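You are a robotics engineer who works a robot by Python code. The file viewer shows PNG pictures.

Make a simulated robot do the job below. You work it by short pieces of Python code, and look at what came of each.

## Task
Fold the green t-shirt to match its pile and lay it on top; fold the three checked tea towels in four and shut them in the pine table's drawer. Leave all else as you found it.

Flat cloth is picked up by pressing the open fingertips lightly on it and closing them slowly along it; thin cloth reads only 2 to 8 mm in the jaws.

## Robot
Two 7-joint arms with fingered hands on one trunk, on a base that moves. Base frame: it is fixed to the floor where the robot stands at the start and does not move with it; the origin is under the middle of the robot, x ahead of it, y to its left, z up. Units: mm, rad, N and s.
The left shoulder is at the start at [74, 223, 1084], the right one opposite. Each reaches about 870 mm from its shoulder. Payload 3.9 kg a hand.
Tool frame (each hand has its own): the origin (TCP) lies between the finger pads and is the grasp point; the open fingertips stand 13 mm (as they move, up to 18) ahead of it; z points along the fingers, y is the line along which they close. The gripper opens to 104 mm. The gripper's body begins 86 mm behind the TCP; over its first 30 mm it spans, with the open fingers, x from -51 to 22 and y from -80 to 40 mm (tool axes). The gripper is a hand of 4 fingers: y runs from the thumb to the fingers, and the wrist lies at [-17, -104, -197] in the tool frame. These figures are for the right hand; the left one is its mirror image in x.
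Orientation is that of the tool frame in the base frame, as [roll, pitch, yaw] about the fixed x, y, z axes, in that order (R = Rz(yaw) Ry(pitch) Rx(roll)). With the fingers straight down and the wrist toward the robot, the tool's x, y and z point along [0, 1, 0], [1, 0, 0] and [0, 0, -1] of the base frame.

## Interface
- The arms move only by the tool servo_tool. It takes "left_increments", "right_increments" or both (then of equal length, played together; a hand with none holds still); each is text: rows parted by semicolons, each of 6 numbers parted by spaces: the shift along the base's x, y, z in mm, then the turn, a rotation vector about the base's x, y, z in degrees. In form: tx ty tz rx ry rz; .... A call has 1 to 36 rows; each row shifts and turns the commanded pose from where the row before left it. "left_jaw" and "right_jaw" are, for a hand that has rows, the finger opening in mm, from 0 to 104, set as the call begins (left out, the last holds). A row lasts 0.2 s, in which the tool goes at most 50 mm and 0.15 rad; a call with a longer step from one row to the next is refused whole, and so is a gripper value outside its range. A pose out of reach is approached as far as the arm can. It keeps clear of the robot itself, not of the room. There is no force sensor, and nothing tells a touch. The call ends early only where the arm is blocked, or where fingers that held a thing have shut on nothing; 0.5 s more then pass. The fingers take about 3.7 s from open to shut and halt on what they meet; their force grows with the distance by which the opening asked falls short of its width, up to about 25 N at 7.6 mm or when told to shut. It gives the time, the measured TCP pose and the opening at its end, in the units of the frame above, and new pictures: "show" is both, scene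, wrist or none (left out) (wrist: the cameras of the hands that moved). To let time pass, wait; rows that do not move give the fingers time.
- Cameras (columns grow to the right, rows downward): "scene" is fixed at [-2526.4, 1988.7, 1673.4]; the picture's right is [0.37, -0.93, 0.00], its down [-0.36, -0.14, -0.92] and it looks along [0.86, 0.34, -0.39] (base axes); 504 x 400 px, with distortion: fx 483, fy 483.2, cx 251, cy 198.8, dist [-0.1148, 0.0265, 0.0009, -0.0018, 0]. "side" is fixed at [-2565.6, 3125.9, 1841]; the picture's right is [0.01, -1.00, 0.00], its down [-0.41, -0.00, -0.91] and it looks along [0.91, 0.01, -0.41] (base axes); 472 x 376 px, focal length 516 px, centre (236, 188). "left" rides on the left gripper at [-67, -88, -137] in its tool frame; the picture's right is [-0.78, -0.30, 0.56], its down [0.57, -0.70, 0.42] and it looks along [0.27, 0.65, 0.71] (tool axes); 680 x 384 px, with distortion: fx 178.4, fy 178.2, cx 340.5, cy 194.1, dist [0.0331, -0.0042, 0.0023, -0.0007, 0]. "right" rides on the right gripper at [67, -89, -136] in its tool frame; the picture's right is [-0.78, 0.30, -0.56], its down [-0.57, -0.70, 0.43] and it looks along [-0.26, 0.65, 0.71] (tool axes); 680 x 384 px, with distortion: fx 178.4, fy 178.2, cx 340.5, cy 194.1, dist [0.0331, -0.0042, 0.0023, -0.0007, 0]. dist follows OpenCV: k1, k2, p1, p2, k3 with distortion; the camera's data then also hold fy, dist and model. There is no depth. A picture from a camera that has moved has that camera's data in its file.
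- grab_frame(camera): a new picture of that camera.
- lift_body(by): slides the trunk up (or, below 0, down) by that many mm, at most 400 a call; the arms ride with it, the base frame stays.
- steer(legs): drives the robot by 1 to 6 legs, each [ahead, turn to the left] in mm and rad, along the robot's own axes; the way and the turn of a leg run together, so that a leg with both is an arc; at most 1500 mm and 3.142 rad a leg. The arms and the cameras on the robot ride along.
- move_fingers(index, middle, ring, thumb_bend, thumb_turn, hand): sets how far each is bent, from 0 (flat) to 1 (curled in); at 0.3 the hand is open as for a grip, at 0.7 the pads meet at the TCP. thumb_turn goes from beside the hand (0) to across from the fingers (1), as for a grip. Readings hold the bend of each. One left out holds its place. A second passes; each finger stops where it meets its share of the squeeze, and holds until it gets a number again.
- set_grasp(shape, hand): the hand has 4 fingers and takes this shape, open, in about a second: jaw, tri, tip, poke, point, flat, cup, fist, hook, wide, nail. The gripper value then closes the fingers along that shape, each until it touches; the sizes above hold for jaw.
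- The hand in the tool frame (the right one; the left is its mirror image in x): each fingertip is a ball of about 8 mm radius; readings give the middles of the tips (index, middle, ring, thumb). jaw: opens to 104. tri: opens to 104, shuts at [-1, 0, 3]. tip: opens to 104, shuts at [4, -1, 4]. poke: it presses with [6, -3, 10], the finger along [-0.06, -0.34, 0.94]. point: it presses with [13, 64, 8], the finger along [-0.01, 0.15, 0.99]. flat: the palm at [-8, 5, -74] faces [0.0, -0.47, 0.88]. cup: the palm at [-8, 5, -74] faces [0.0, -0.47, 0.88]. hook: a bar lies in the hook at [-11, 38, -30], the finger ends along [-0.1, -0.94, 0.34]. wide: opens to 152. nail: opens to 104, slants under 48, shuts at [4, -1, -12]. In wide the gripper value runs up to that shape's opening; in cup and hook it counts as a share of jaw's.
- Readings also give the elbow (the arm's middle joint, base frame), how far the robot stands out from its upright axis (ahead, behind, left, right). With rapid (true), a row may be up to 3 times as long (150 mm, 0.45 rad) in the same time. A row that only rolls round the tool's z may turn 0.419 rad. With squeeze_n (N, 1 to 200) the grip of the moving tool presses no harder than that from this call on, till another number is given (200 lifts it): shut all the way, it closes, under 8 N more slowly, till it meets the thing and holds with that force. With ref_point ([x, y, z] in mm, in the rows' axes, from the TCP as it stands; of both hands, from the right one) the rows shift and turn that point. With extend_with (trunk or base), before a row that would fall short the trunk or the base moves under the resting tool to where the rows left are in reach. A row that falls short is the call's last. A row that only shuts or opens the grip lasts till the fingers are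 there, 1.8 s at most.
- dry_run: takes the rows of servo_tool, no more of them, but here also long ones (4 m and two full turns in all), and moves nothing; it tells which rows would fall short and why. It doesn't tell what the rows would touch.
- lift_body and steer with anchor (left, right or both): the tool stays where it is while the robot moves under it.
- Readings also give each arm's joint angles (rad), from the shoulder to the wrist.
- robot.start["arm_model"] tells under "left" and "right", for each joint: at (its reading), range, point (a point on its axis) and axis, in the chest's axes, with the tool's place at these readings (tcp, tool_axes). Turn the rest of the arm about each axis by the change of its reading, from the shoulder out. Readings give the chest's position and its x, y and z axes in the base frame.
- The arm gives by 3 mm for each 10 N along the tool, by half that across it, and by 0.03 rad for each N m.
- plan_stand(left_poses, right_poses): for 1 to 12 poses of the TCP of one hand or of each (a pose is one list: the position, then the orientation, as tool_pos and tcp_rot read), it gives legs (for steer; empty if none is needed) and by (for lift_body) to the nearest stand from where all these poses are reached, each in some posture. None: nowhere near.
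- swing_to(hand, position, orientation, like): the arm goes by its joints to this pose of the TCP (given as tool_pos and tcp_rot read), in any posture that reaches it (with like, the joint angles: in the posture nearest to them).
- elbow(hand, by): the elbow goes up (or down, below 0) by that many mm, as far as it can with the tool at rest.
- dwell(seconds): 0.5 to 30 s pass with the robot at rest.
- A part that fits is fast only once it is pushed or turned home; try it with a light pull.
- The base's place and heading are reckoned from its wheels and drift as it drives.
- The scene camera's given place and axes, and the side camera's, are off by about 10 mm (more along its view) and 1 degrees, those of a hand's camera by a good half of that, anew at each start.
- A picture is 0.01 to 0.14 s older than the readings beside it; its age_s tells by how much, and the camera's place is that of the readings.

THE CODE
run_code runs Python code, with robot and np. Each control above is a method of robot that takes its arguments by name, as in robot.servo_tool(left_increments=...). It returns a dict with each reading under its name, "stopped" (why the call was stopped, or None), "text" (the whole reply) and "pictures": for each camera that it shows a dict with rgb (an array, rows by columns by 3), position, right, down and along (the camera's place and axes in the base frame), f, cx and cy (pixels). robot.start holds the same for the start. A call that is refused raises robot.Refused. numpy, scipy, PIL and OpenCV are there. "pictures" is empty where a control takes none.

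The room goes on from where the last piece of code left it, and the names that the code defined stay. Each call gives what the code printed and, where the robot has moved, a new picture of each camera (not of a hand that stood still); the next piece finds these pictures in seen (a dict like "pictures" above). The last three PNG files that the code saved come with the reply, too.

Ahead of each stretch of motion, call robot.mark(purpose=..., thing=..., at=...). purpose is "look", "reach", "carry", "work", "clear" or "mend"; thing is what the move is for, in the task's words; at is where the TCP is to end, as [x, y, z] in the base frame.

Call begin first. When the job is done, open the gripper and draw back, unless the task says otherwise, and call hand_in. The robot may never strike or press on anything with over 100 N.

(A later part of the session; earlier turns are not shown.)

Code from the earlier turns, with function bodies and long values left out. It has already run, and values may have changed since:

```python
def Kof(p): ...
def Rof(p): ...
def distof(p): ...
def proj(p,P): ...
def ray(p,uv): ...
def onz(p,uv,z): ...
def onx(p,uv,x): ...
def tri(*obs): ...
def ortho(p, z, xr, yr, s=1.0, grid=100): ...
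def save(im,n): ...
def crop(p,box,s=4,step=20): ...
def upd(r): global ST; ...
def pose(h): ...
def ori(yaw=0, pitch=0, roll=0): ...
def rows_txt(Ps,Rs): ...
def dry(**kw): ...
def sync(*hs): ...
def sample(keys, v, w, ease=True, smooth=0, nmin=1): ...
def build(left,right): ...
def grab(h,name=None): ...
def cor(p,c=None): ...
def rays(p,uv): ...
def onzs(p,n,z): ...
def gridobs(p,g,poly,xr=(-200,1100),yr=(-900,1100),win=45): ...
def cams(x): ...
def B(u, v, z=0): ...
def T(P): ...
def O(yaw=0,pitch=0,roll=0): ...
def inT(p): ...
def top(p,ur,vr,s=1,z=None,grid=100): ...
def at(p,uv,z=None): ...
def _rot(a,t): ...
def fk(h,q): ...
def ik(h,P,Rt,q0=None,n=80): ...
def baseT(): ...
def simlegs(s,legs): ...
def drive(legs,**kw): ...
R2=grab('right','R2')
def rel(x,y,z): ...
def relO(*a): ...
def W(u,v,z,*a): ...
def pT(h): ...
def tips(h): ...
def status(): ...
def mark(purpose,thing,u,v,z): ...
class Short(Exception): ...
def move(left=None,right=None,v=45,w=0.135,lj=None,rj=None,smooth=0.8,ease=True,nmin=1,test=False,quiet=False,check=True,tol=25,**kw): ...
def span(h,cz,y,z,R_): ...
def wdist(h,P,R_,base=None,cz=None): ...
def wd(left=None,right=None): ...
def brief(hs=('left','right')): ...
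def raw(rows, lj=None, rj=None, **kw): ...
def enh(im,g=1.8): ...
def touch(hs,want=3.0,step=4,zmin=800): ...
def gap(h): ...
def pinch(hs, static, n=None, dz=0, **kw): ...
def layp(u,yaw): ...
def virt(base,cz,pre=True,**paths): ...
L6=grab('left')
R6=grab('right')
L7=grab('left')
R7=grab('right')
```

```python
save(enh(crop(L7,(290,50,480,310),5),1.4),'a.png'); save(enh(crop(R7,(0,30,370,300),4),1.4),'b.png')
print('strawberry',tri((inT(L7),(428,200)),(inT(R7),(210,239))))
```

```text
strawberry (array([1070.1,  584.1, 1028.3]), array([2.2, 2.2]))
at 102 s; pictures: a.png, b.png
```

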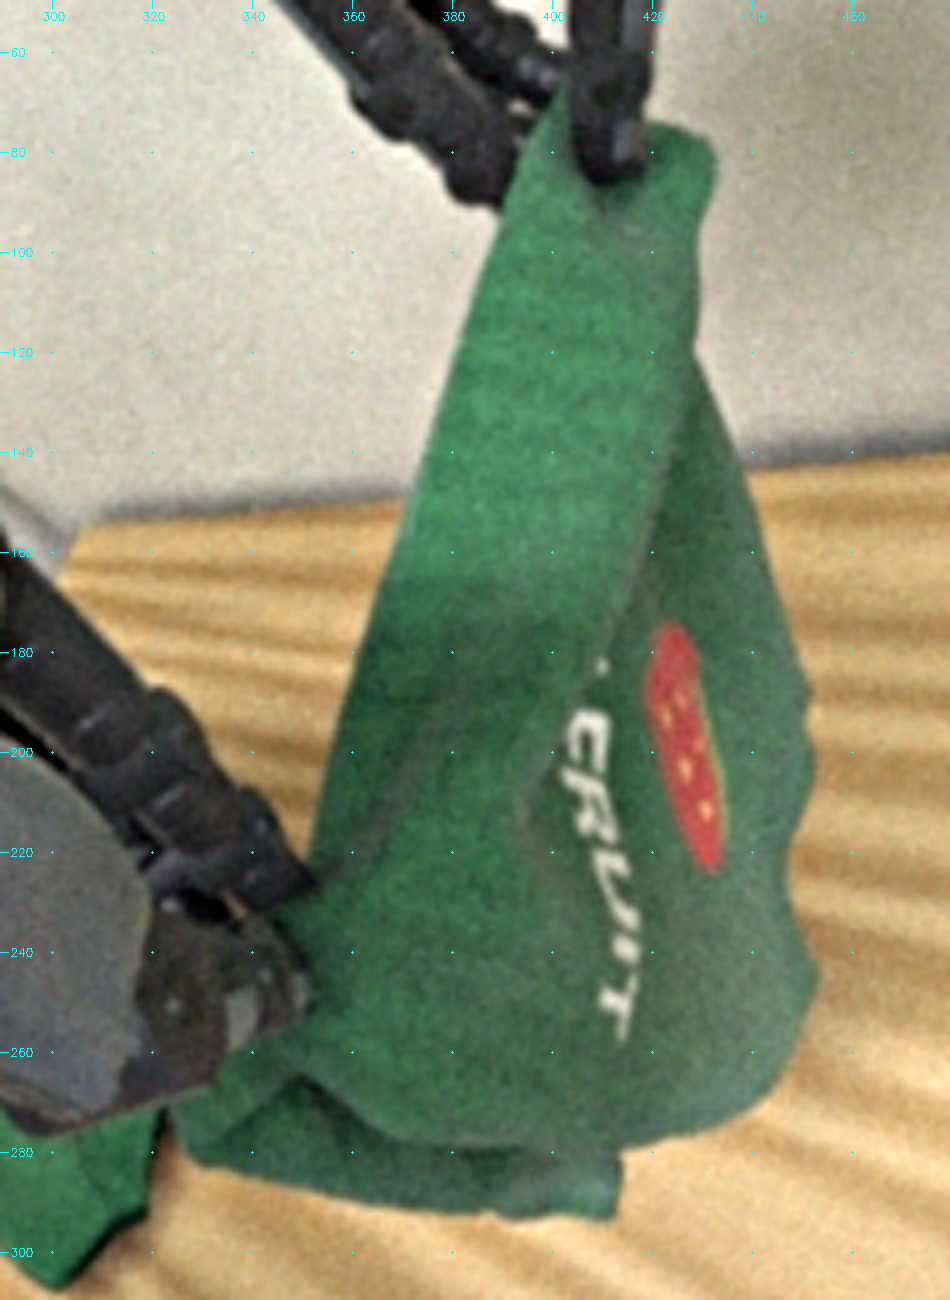

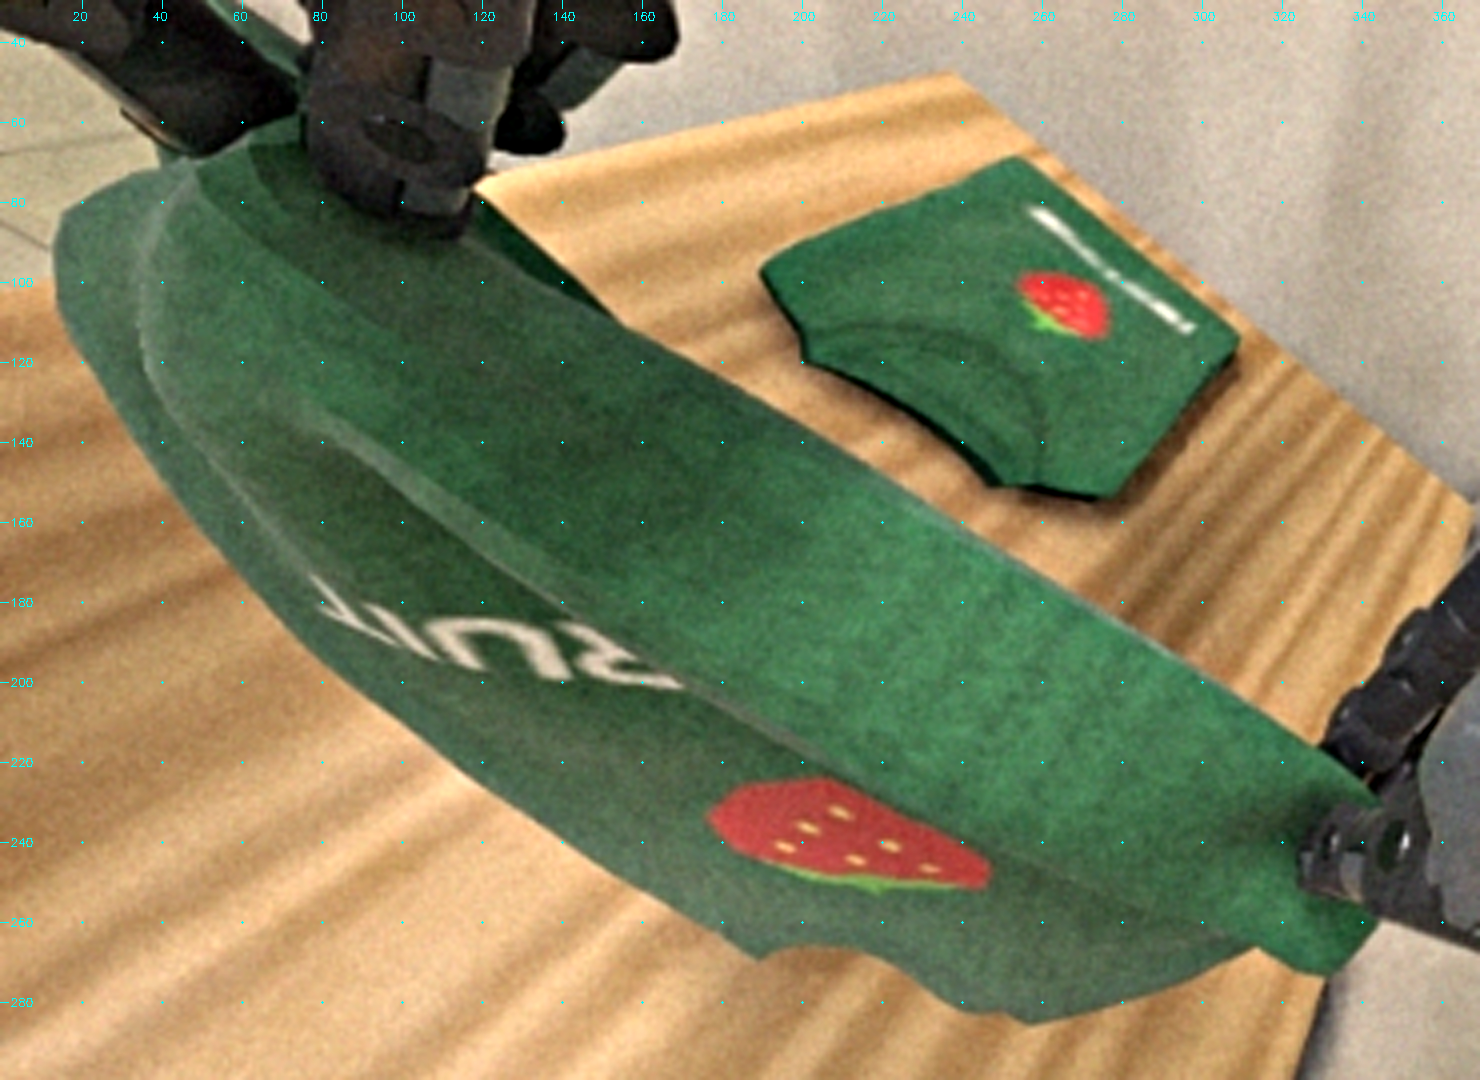

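```python
qL,qR=inT(L7),inT(R7)
print('neck near',tri((qL,(453,245)),(qR,(189,269))))
print('neck far',tri((qL,(452.5,202)),(qR,(244,282))))
print('shoulder far',tri((qL,(452,188)),(qR,(257,285))))
print('T letter',tri((qL,(412,253)),(qR,(85,183))),'R letter',tri((qL,(407,212)),(qR,(155,194))))
print('straw ends',tri((qL,(431,224)),(qR,(177,234))),tri((qL,(424,174)),(qR,(247,249))))
for k,uv in dict(straw=(266,185),text=(262,166),neck=(249,251.5),fold=(258,152)).items(): print(k,at(R2,uv,828))
for k,uv in dict(shN=(189.5,97),neckN=(201,119),neckF=(255,151),shF=(277,153),foldF=(309,114),foldN=(254,68.5),straw=(265,105)).items(): print(k,at(R7,uv,828))
```

```text
neck near (array([1050.7,  567.9,  814.5]), array([1., 1.]))
neck far (array([1156.8,  584.7,  817.9]), array([2.5, 2.5]))
shoulder far (array([1180.4,  585.7,  850.4]), array([2.3, 2.3]))
T letter (array([ 977.4,  568.8, 1092.1]), array([0.1, 0.1])) R letter (array([1020.5,  581.3, 1105.4]), array([0.7, 0.7]))
straw ends (array([1035.7,  575.7, 1015.8]), array([2., 2.])) (array([1114.6,  595.2, 1032.4]), array([0.4, 0.4]))
straw [ 874.9 1119.4  828. ]
text [ 868.7 1198.4  828. ]
neck [808.4 899.  828. ]
fold [ 860.2 1259.7  828. ]
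shN [751.4 928.2 828. ]
neckN [816.1 886.9 828. ]
neckF [969.  902.1 828. ]
shF [1018.7  948.1  828. ]
foldF [1003.2 1241.9  828. ]
foldN [ 743.5 1239.   828. ]
straw [ 875.2 1105.2  828. ]
at 102 s; pictures: none, as the robot has not moved
```

```python
l=[W(960,470,1200),W(950,345,1200)]; r_=[W(1165,474,1195),W(1155,349,1192)]
l2=[W(945,400,1150),W(935,490,1085),W(925,600,985),W(920,680,895),W(920,715,848)]; r2=[W(1150,395,1135),W(1140,480,1070),W(1130,590,975),W(1125,670,890),W(1125,700,848)]
wd(l+l2,r_+r2); ok=move(left=l+l2,right=r_+r2,test=True)
if ok:
    mark('mend','green t-shirt',920,715,848)
    move(left=l,right=r_,v=25,quiet=True); print(gap('left'),gap('right'))
    L7=grab('left'); R7=grab('right')
    save(enh(crop(L7,(290,50,480,310),5),1.4),'a.png')
```

```text
left [370, 377, 399, 427, 456, 487, 518, 526, 498, 464, 430, 398, 372, 349, 331, 321, 318, 322, 332, 338]
right [579, 573, 559, 547, 538, 530, 524, 518, 509, 501, 497, 498, 502, 510, 522, 538, 556, 576, 596, 604]
19 rows: every row is in reach
Traceback (most recent call last):
  File "code56", line 7, in <module>
    move(left=l,right=r_,v=25,quiet=True); print(gap('left'),gap('right'))
    ~~~~^^^^^^^^^^^^^^^^^^^^^^^^^^^^^^^^^
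  File "code20", line 12, in move
    if not ok: raise Short(msg)
               ^^^^^^^^^^^^^^^^
Short: left hand would fall short: row 13 (row 13: the arm would meet the robot's body; short by 6.0 mm and 0.0 rad; the last pose is in reach with the trunk moved by 200.0 mm; with extend_with the robot looks for a place from which the rows are in reach)
at 104 s; pictures: scene, side
```

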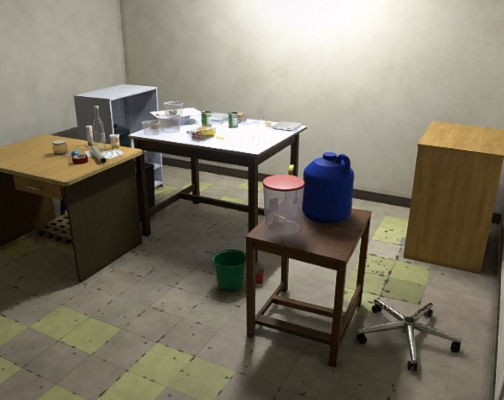

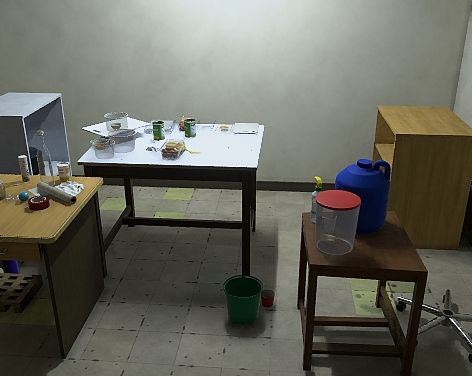

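```python
l=[W(965,490,1202),W(958,378,1202)]; r_=[W(1168,494,1195),W(1161,380,1192)]
l2=[W(950,430,1152),W(938,520,1087),W(925,630,987),W(918,710,897),W(915,742,850)]; r2=[W(1153,425,1137),W(1141,510,1072),W(1128,620,977),W(1121,700,892),W(1118,728,850)]
ok=move(left=l+l2,right=r_+r2,v=25,test=True)
if ok:
    mark('mend','green t-shirt',915,742,850)
    move(left=l,right=r_,v=25,quiet=True); print(gap('left'),gap('right'))
    if gap('left')[0]>11:
        move(left=l2,right=r2,v=25); print(gap('left'),gap('right'))
    L7=grab('left'); R7=grab('right')
    save(enh(np.vstack([top(L7,(750,1200),(300,900),1.5,z=815,grid=50),top(R7,(750,1200),(300,900),1.5,z=815,grid=50)]),1.4),'a.png')
```

```text
32 rows: every row is in reach
(14.5, 13.3) (20.7, 22.0)
L T [915.6 742.2 850.4] err [0.6 0.2 0.4] rerr 0.2 w 0.0 elb [ 825.  881. 1333.] q [1.74, 0.8, -2.55, 2.35, 0.49, -1.21, 2.91]
   tips [[-7.4, 1.9, 4.1], [10.8, 0.7, 3.7], [29.3, 0.1, 0.6], [0.4, -12.6, 1.0]]
R T [1117.1  727.2  849.8] err [-0.9 -0.8 -0.2] rerr 0.2 w 0.0 elb [ 948.  348. 1165.] q [1.21, 0.29, -1.39, 1.08, 1.64, -0.7, -0.51]
   tips [[6.8, 1.4, 3.9], [-10.9, 2.7, 5.6], [-29.6, 0.9, 1.5], [-1.0, -19.3, 2.9]]
t 111.5 baseT [551.8 488.6] 11.8 chest z 1253.4
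(14.5, 13.3) (20.7, 22.0)
at 112 s; pictures: scene, right, left, side, a.png
```

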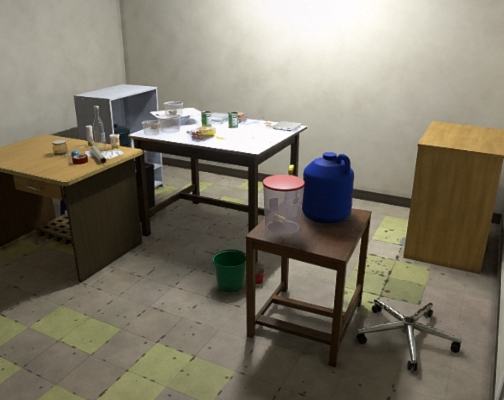

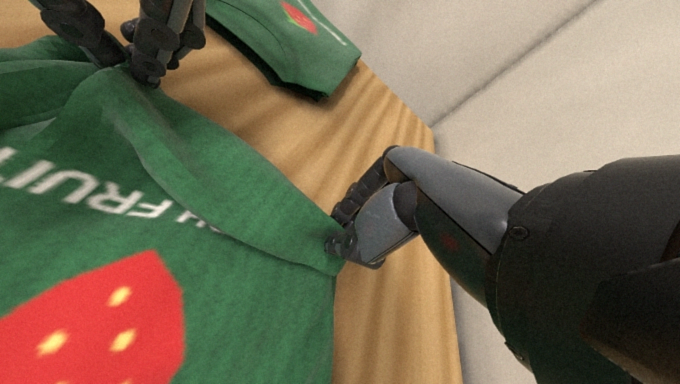

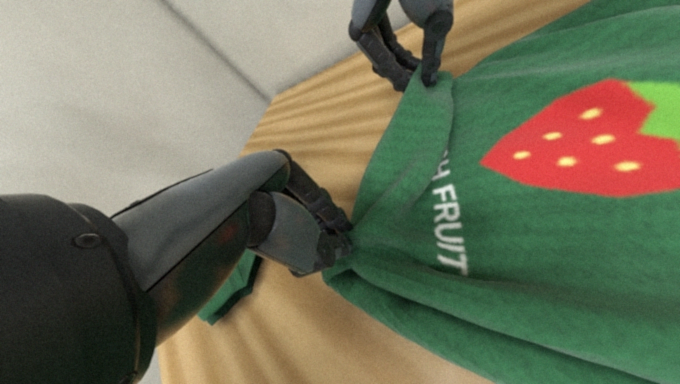

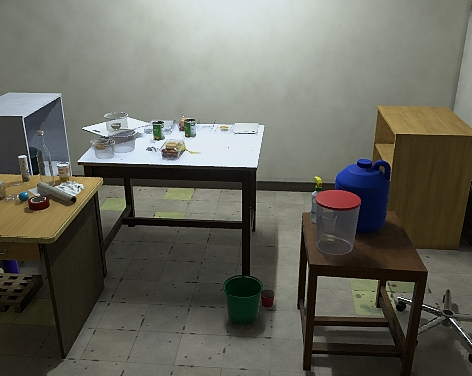

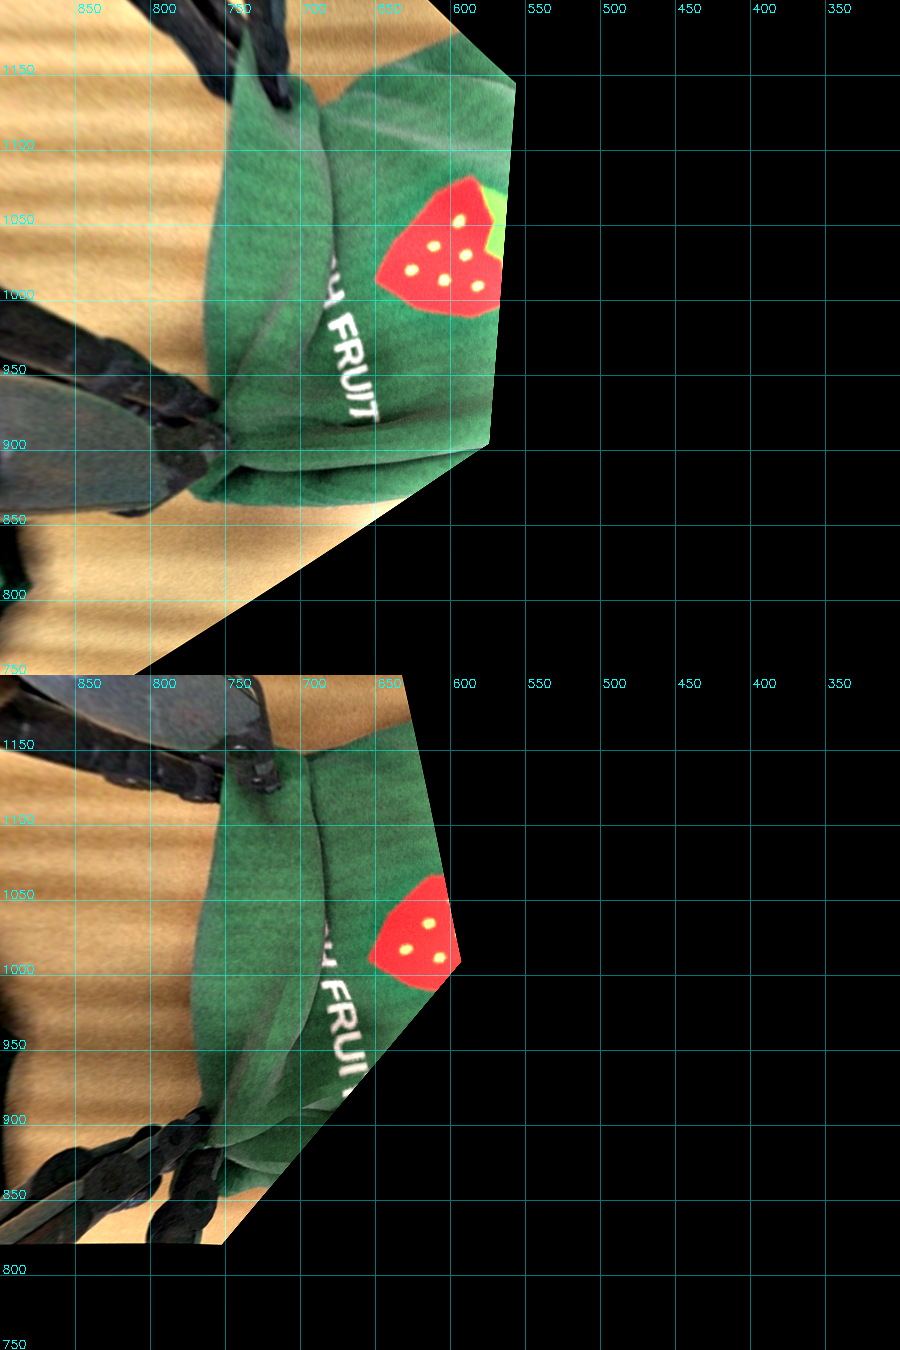

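```python
mark('mend','green t-shirt',960,640,1000)
move(left=W(915,745,842),right=W(1118,732,842),v=10,quiet=True)
rs=[(0,0,0)]*2+[(0,2,0)]*5
raw({'left':rs,'right':rs},lj=50,rj=50)
move(left=[W(915,765,890),W(985,700,1000,0)],right=[W(1118,750,890),W(1130,480,1000,70)],smooth=.5)
L7=grab('left'); R7=grab('right')
save(enh(np.vstack([top(L7,(780,1300),(300,900),1.5,z=815,grid=50),top(R7,(780,1300),(300,900),1.5,z=815,grid=50)]),1.4),'a.png')
```

```text
L T [986.5 700.5 999.8] err [ 1.5  0.5 -0.2] rerr 0.4 w 49.3 elb [ 706.  970. 1361.] q [1.75, 1.36, -2.13, 2.48, 0.54, -0.89, 1.71]
   tips [[-10.2, 33.1, 3.7], [11.2, 32.5, 3.9], [32.1, 32.7, 0.6], [-0.2, -33.6, 2.8]]
R T [1130.4  480.   999.1] err [ 0.4 -0.  -0.9] rerr 0.2 w 50.5 elb [ 903.  102. 1276.] q [1.22, 1.27, -1.34, 2.0, 1.55, -0.7, -0.04]
   tips [[9.7, 33.2, 4.2], [-10.9, 33.1, 4.2], [-30.9, 32.5, -0.1], [-0.1, -34.5, 2.8]]
t 118.5 baseT [551.8 488.6] 11.8 chest z 1253.3
at 119 s; pictures: scene, right, left, side, a.png
```

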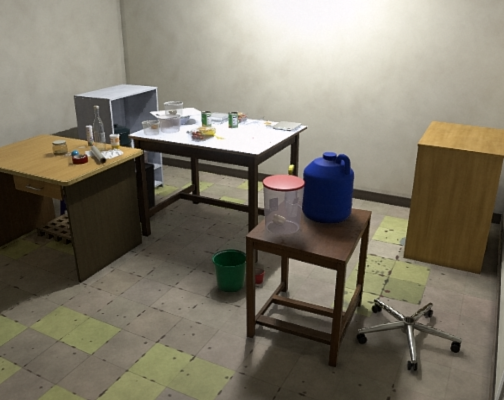

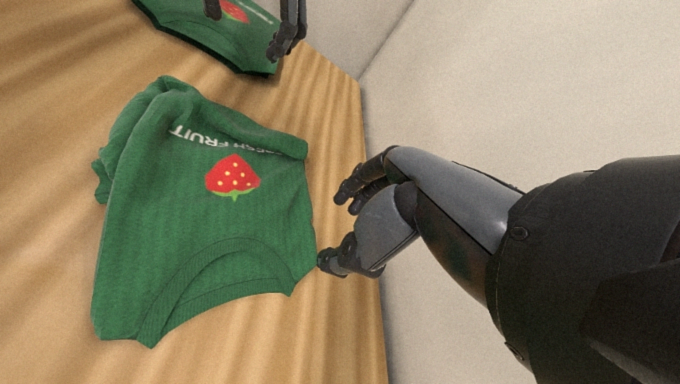

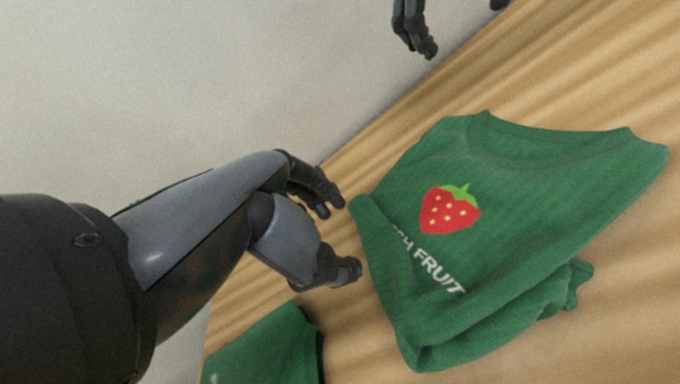

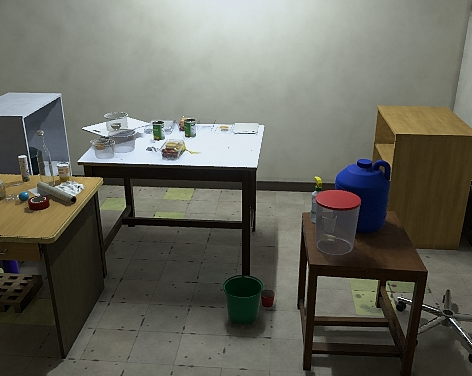

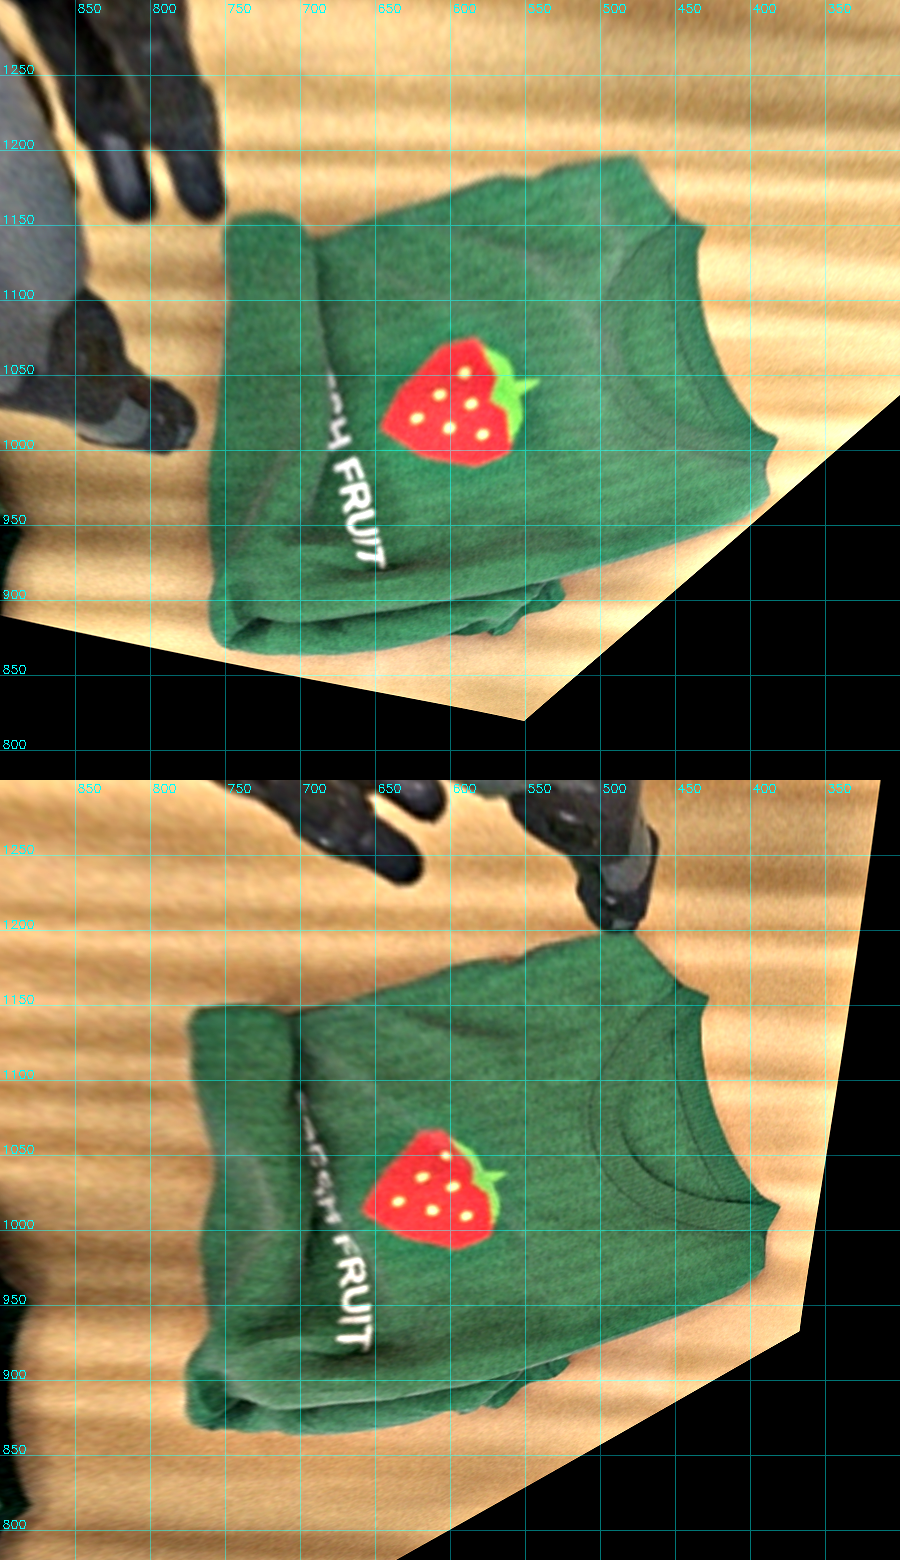

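```python
def layU(u,yaw): return [W(u,880,1470,yaw),W(u,930,1425,yaw),W(u,1080,1280,yaw),W(u,1245,1110,yaw),W(u,1120,990,yaw),W(u,975,865,yaw),W(u,960,950,yaw)]
for st in((470,700,50),(440,720,45),(440,760,35),(430,660,52),(400,700,45),(450,680,58)):
    for cz in(1300,1380): print(st,cz,virt(st,cz,left=layU(765,55),right=layU(985,95)))
for cz in(1254,1200):
  print('grasp',cz,virt((551.8,488.6,11.8),cz,pre=False,left=[W(990,560,960,40),W(982,425,880,75),W(982,425,818),W(975,470,920,70),W(965,560,1040,60),W(960,600,1150,55)],right=[W(1150,500,960,90),W(1173,513,880,115),W(1173,513,818),W(1175,530,920,110),W(1178,575,1040,100),W(1175,600,1150,95)]))
```

```text
(470, 700, 50) 1300 every row is in reach
(470, 700, 50) 1380 every row is in reach
(440, 720, 45) 1300 every row is in reach
(440, 720, 45) 1380 every row is in reach
(440, 760, 35) 1300 every row is in reach
(440, 760, 35) 1380 every row is in reach
(430, 660, 52) 1300 right hand would fall short: row 6 (row 6: the arm is stretched; short by 12.0 mm and 0.0 rad; another posture of the arm reaches the last pose; with 
(430, 660, 52) 1380 right hand would fall short: row 6 (row 6: the arm is stretched; short by 22.0 mm and 0.0 rad; another posture of the arm reaches the last pose; with 
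(400, 700, 45) 1300 right hand would fall short: row 6 (row 6: the arm is stretched; short by 36.0 mm and 0.0 rad; another posture of the arm reaches the last pose; with 
(400, 700, 45) 1380 right hand would fall short: row 6, 7 (row 6: the arm is stretched; short by 42.0 mm and 0.0 rad; another posture of the arm reaches the last pose; wi
(450, 680, 58) 1300 every row is in reach
(450, 680, 58) 1380 every row is in reach
grasp 1254 every row is in reach
grasp 1200 every row is in reach
at 119 s; pictures: scene, side
```

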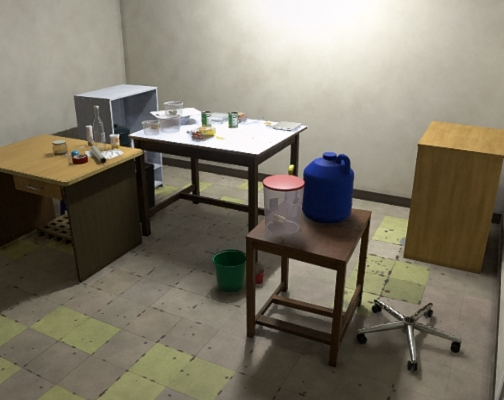

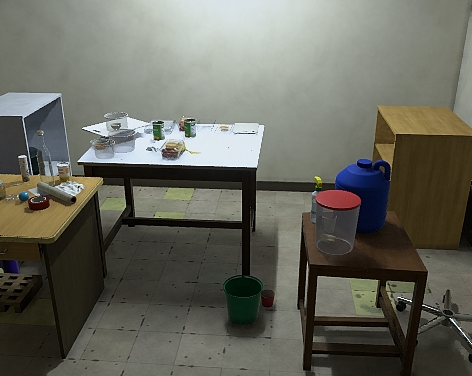

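```python
mark('mend','green t-shirt',982,425,875)
move(left=[W(990,560,960,40),W(982,425,875,75)],right=[W(1150,500,950,92),W(1173,513,875,115)])
L7=grab('left'); R7=grab('right')
save(enh(np.hstack([top(L7,(900,1250),(330,630),2.4,z=810,grid=50),top(R7,(900,1250),(330,630),2.4,z=810,grid=50)]),1.5),'a.png')
save(enh(np.hstack([crop(L7,(300,60,520,330),3),crop(R7,(80,60,400,330),3)]),1.5),'b.png')
```

```text
L T [983.2 424.7 875.2] err [ 1.2 -0.3  0.2] rerr 0.1 w 49.3 elb [ 865.  650. 1195.] q [1.44, -0.1, -1.69, 1.4, 1.26, -1.83, 2.94]
   tips [[-10.2, 33.1, 3.7], [11.2, 32.5, 3.9], [32.1, 32.7, 0.6], [-0.2, -33.6, 2.8]]
R T [1172.5  512.6  874.4] err [-0.5 -0.4 -0.6] rerr 0.3 w 50.5 elb [ 955.  240. 1182.] q [1.13, 0.66, -1.2, 1.08, 2.01, -1.18, -1.38]
   tips [[9.7, 33.2, 4.2], [-10.9, 33.1, 4.2], [-30.9, 32.5, -0.1], [-0.1, -34.5, 2.8]]
t 121.4 baseT [551.8 488.6] 11.8 chest z 1253.5
at 121 s; pictures: scene, right, left, side, a.png, b.png
```

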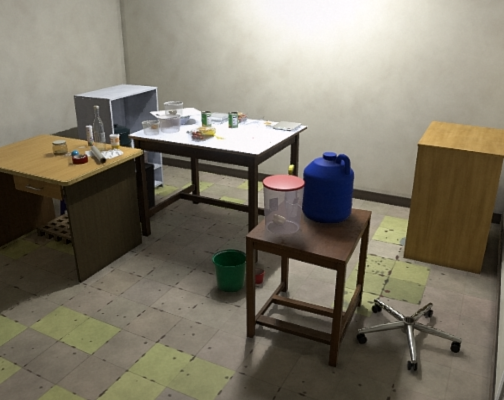

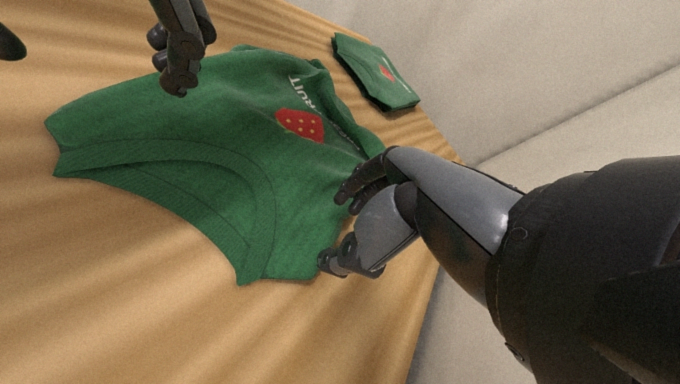

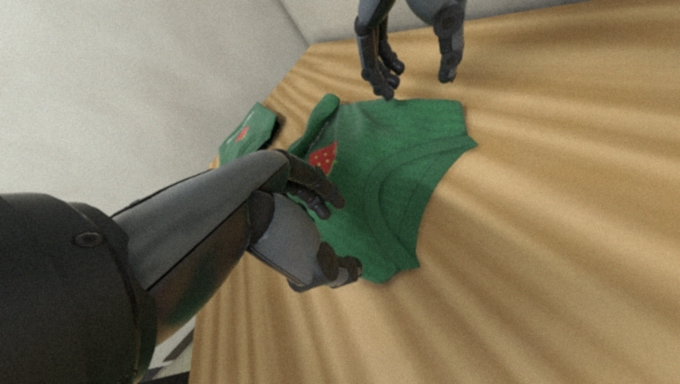

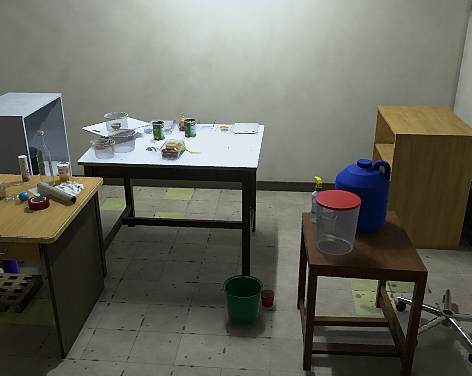

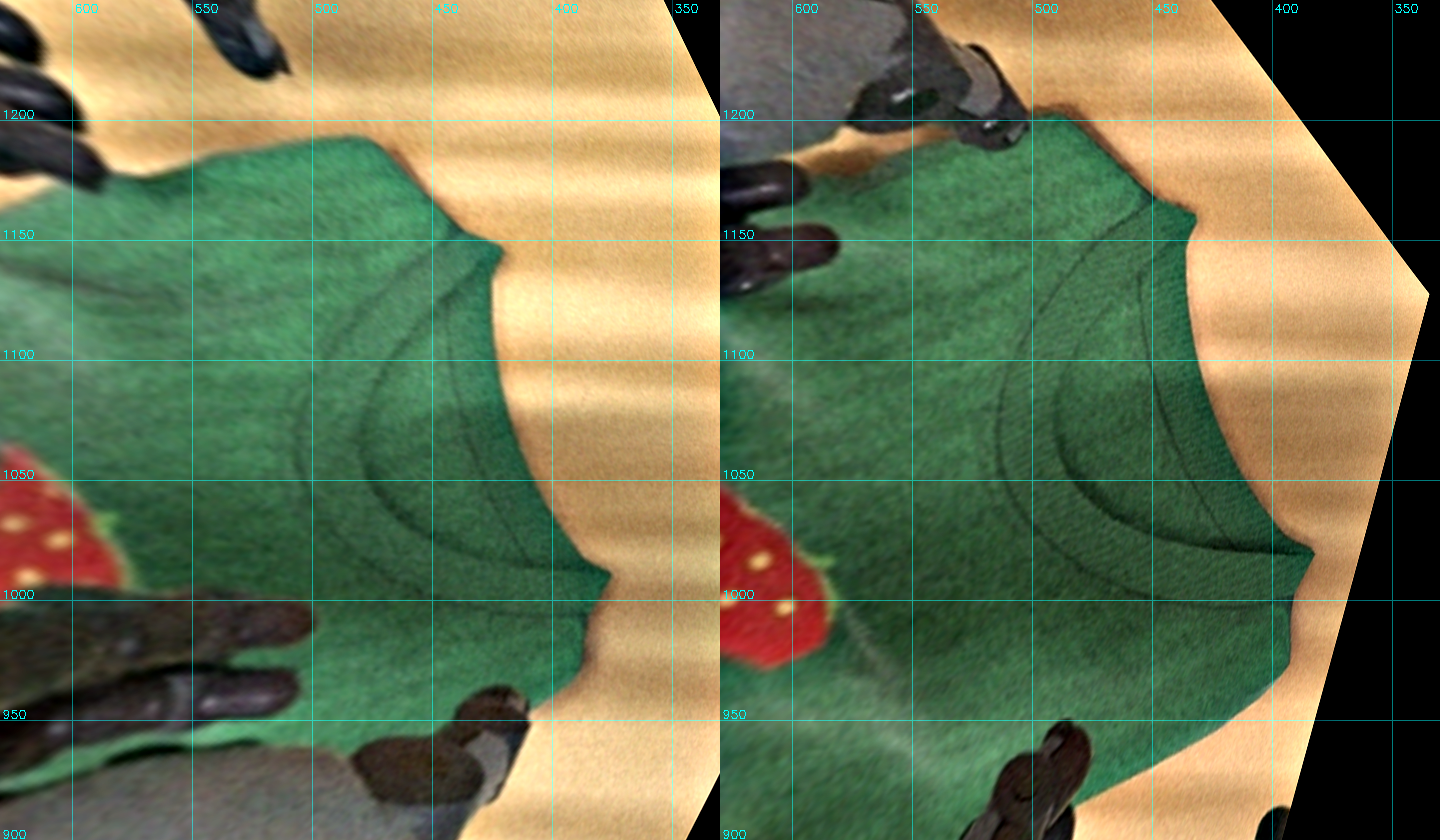

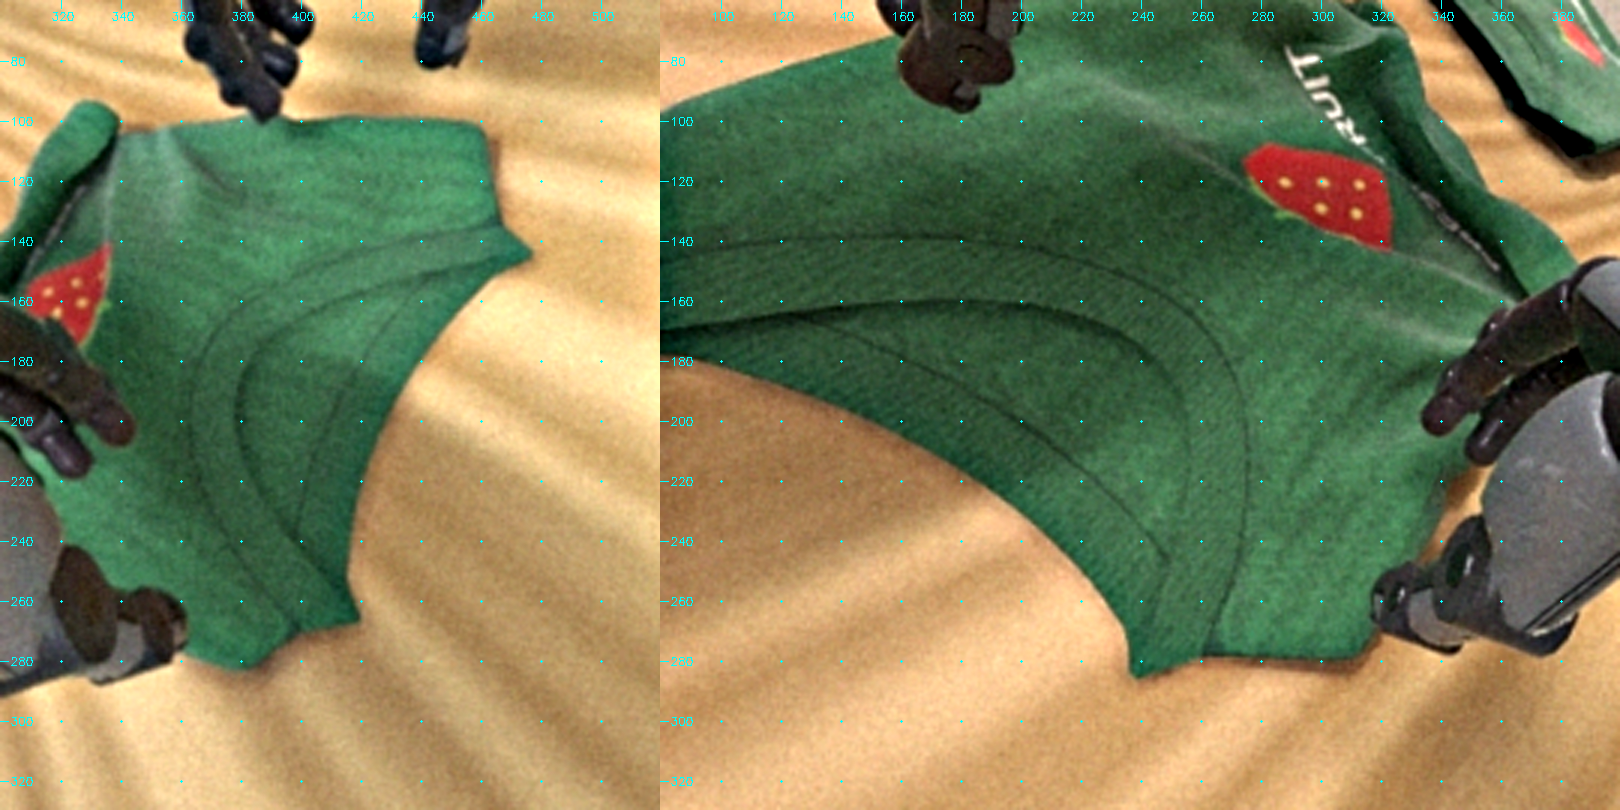

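```python
mark('mend','green t-shirt',979,427,815)
move(left=[W(979,427,835),W(979,427,814)],right=[W(1176,514,835),W(1176,514,817)],v=[22,9],smooth=.3,quiet=True); brief()
touch(['left','right'],want=5)
L6=grab('left'); R6=grab('right')
pinch(['left','right'],'fingers')
L7=grab('left'); R7=grab('right')
save(enh(np.vstack([np.hstack([crop(l,(280,150,440,310),4),crop(r,(240,150,400,310),4)]) for l,r in((L6,R6),(L7,R7))]),1.4),'a.png')
print(pT('left'),pT('right'))
```

```text
L cmd z 814.0 err [-0.4 -0.5  1.6] rot [ 0.1 -0.2 -0. ] w 49.6 tips [[-10.2, 33.1, 3.7], [11.3, 32.0, 4.1], [32.1, 32.7, 0.6], [-0.2, -33.6, 2.8]] [0.51, 0.51, 0.51, 0.51, 1.0]
R cmd z 817.0 err [-0.5  1.5  7.2] rot [1.2 0.1 0.2] w 49.6 tips [[10.2, 31.8, 4.1], [-11.4, 31.8, 2.6], [-30.9, 32.5, -0.1], [-0.1, -34.5, 2.8]] [0.51, 0.52, 0.51, 0.5, 1.0]
L cmd z 808.4 err [-0.  -1.   4.8] rot [ 0.6 -0.3 -0. ] w 50.5 tips [[-10.2, 33.1, 3.7], [11.1, 33.1, 2.5], [32.1, 32.7, 0.6], [-0.2, -33.6, 2.8]] [0.51, 0.51, 0.5, 0.51, 1.0]
R cmd z 817.0 err [-0.6  0.8  7.8] rot [1.1 0.1 0.1] w 49.6 tips [[10.0, 33.3, 3.8], [-10.6, 32.1, 3.5], [-30.9, 32.5, -0.1], [-0.1, -34.5, 2.8]] [0.51, 0.51, 0.51, 0.5, 1.0]
L cmd z 808.4 err [-0.6 -2.   3.7] rot [-0.1 -0.1 -0.1] w 0.0 tips [[-7.0, 1.1, 3.8], [10.9, 4.7, 2.2], [29.2, 1.1, 0.2], [2.0, -12.5, 2.6]] [0.71, 0.71, 0.72, 0.66, 1.0]
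R cmd z 817.0 err [-0.7  0.4  7.2] rot [0.3 0.  0.2] w 0.0 tips [[7.1, 3.6, 4.6], [-11.0, 2.8, 3.0], [-28.8, 0.6, 0.2], [0.0, -11.5, 3.2]] [0.71, 0.71, 0.72, 0.67, 1.0]
gap {'left': (13.6, 17.2), 'right': (15.1, 14.3)}
[985.  449.3 812.1] [1164.6  537.2  824.2]
at 127 s; pictures: scene, right, left, side, a.png
```

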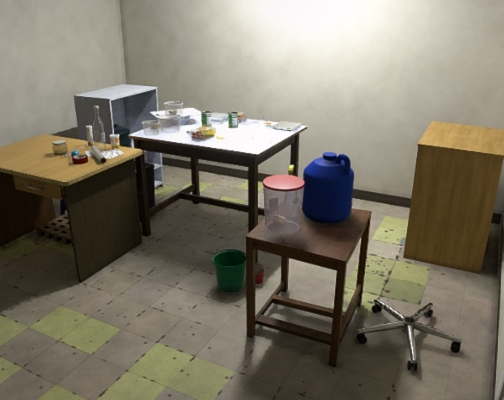

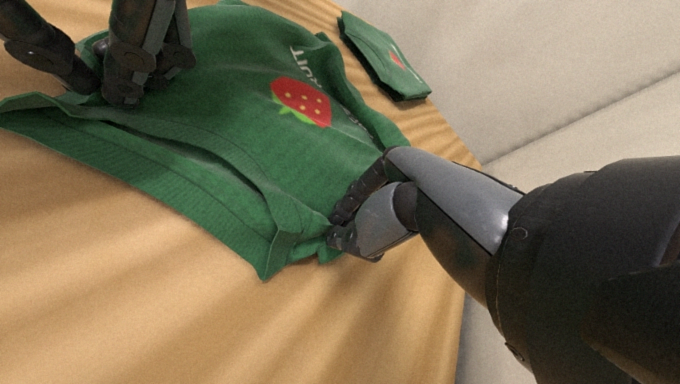

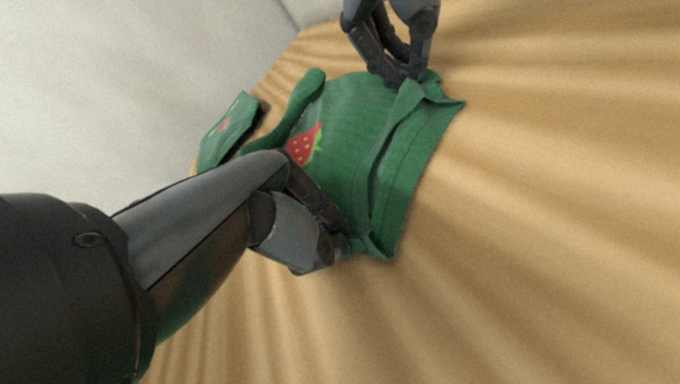

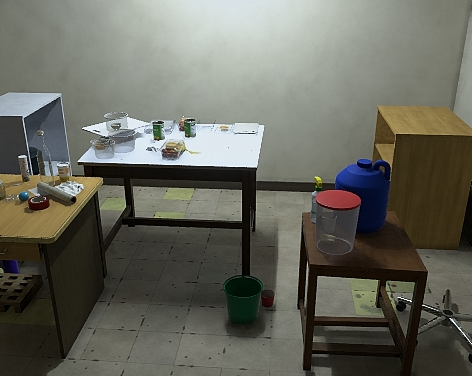

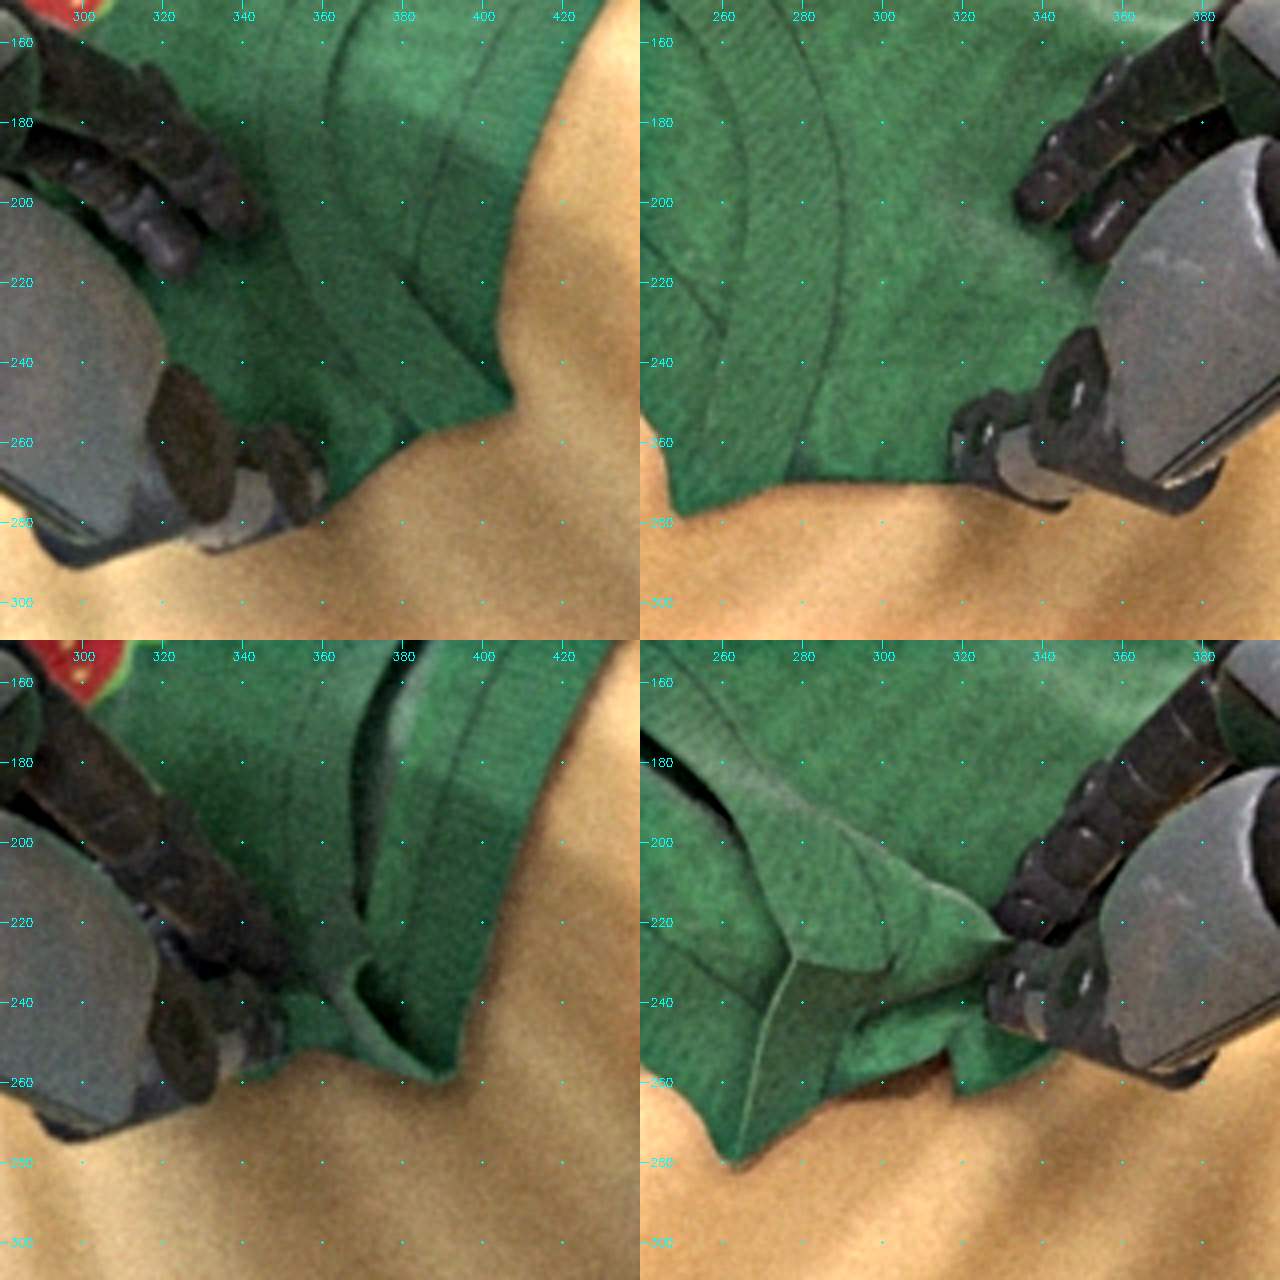

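```python
mark('mend','green t-shirt',955,590,1030)
move(left=[W(983,458,860,75),W(968,520,950,67),W(955,590,1030,60)],right=[W(1163,545,868,115),W(1160,580,950,106),W(1154,615,1025,100)],v=[18,25,25]); print(gap('left'),gap('right'))
L7=grab('left'); R7=grab('right')
save(enh(np.hstack([crop(L7,(290,40,520,330),3),crop(R7,(0,20,400,310),3)]),1.5),'b.png')
```

```text
L T [ 955.9  588.9 1030.4] err [ 0.9 -1.1  0.4] rerr 0.1 w 0.0 elb [ 849.  839. 1341.] q [1.73, 0.7, -1.63, 2.31, 1.35, -1.79, 2.79]
   tips [[-6.8, 0.8, 2.8], [10.8, 3.4, 2.3], [29.2, 1.1, 0.2], [2.9, -12.6, 2.2]]
R T [1153.9  614.1 1024.1] err [-0.1 -0.9 -0.9] rerr 0.4 w 0.0 elb [ 969.  243. 1258.] q [1.38, 0.74, -1.25, 1.41, 1.96, -1.03, -0.74]
   tips [[7.1, 3.3, 4.1], [-10.7, 3.1, 4.8], [-28.8, 0.6, 0.2], [-1.0, -9.3, 1.8]]
t 130.6 baseT [551.8 488.6] 11.8 chest z 1252.9
(13.4, 16.0) (12.6, 12.4)
at 131 s; pictures: scene, right, left, side, b.png
```

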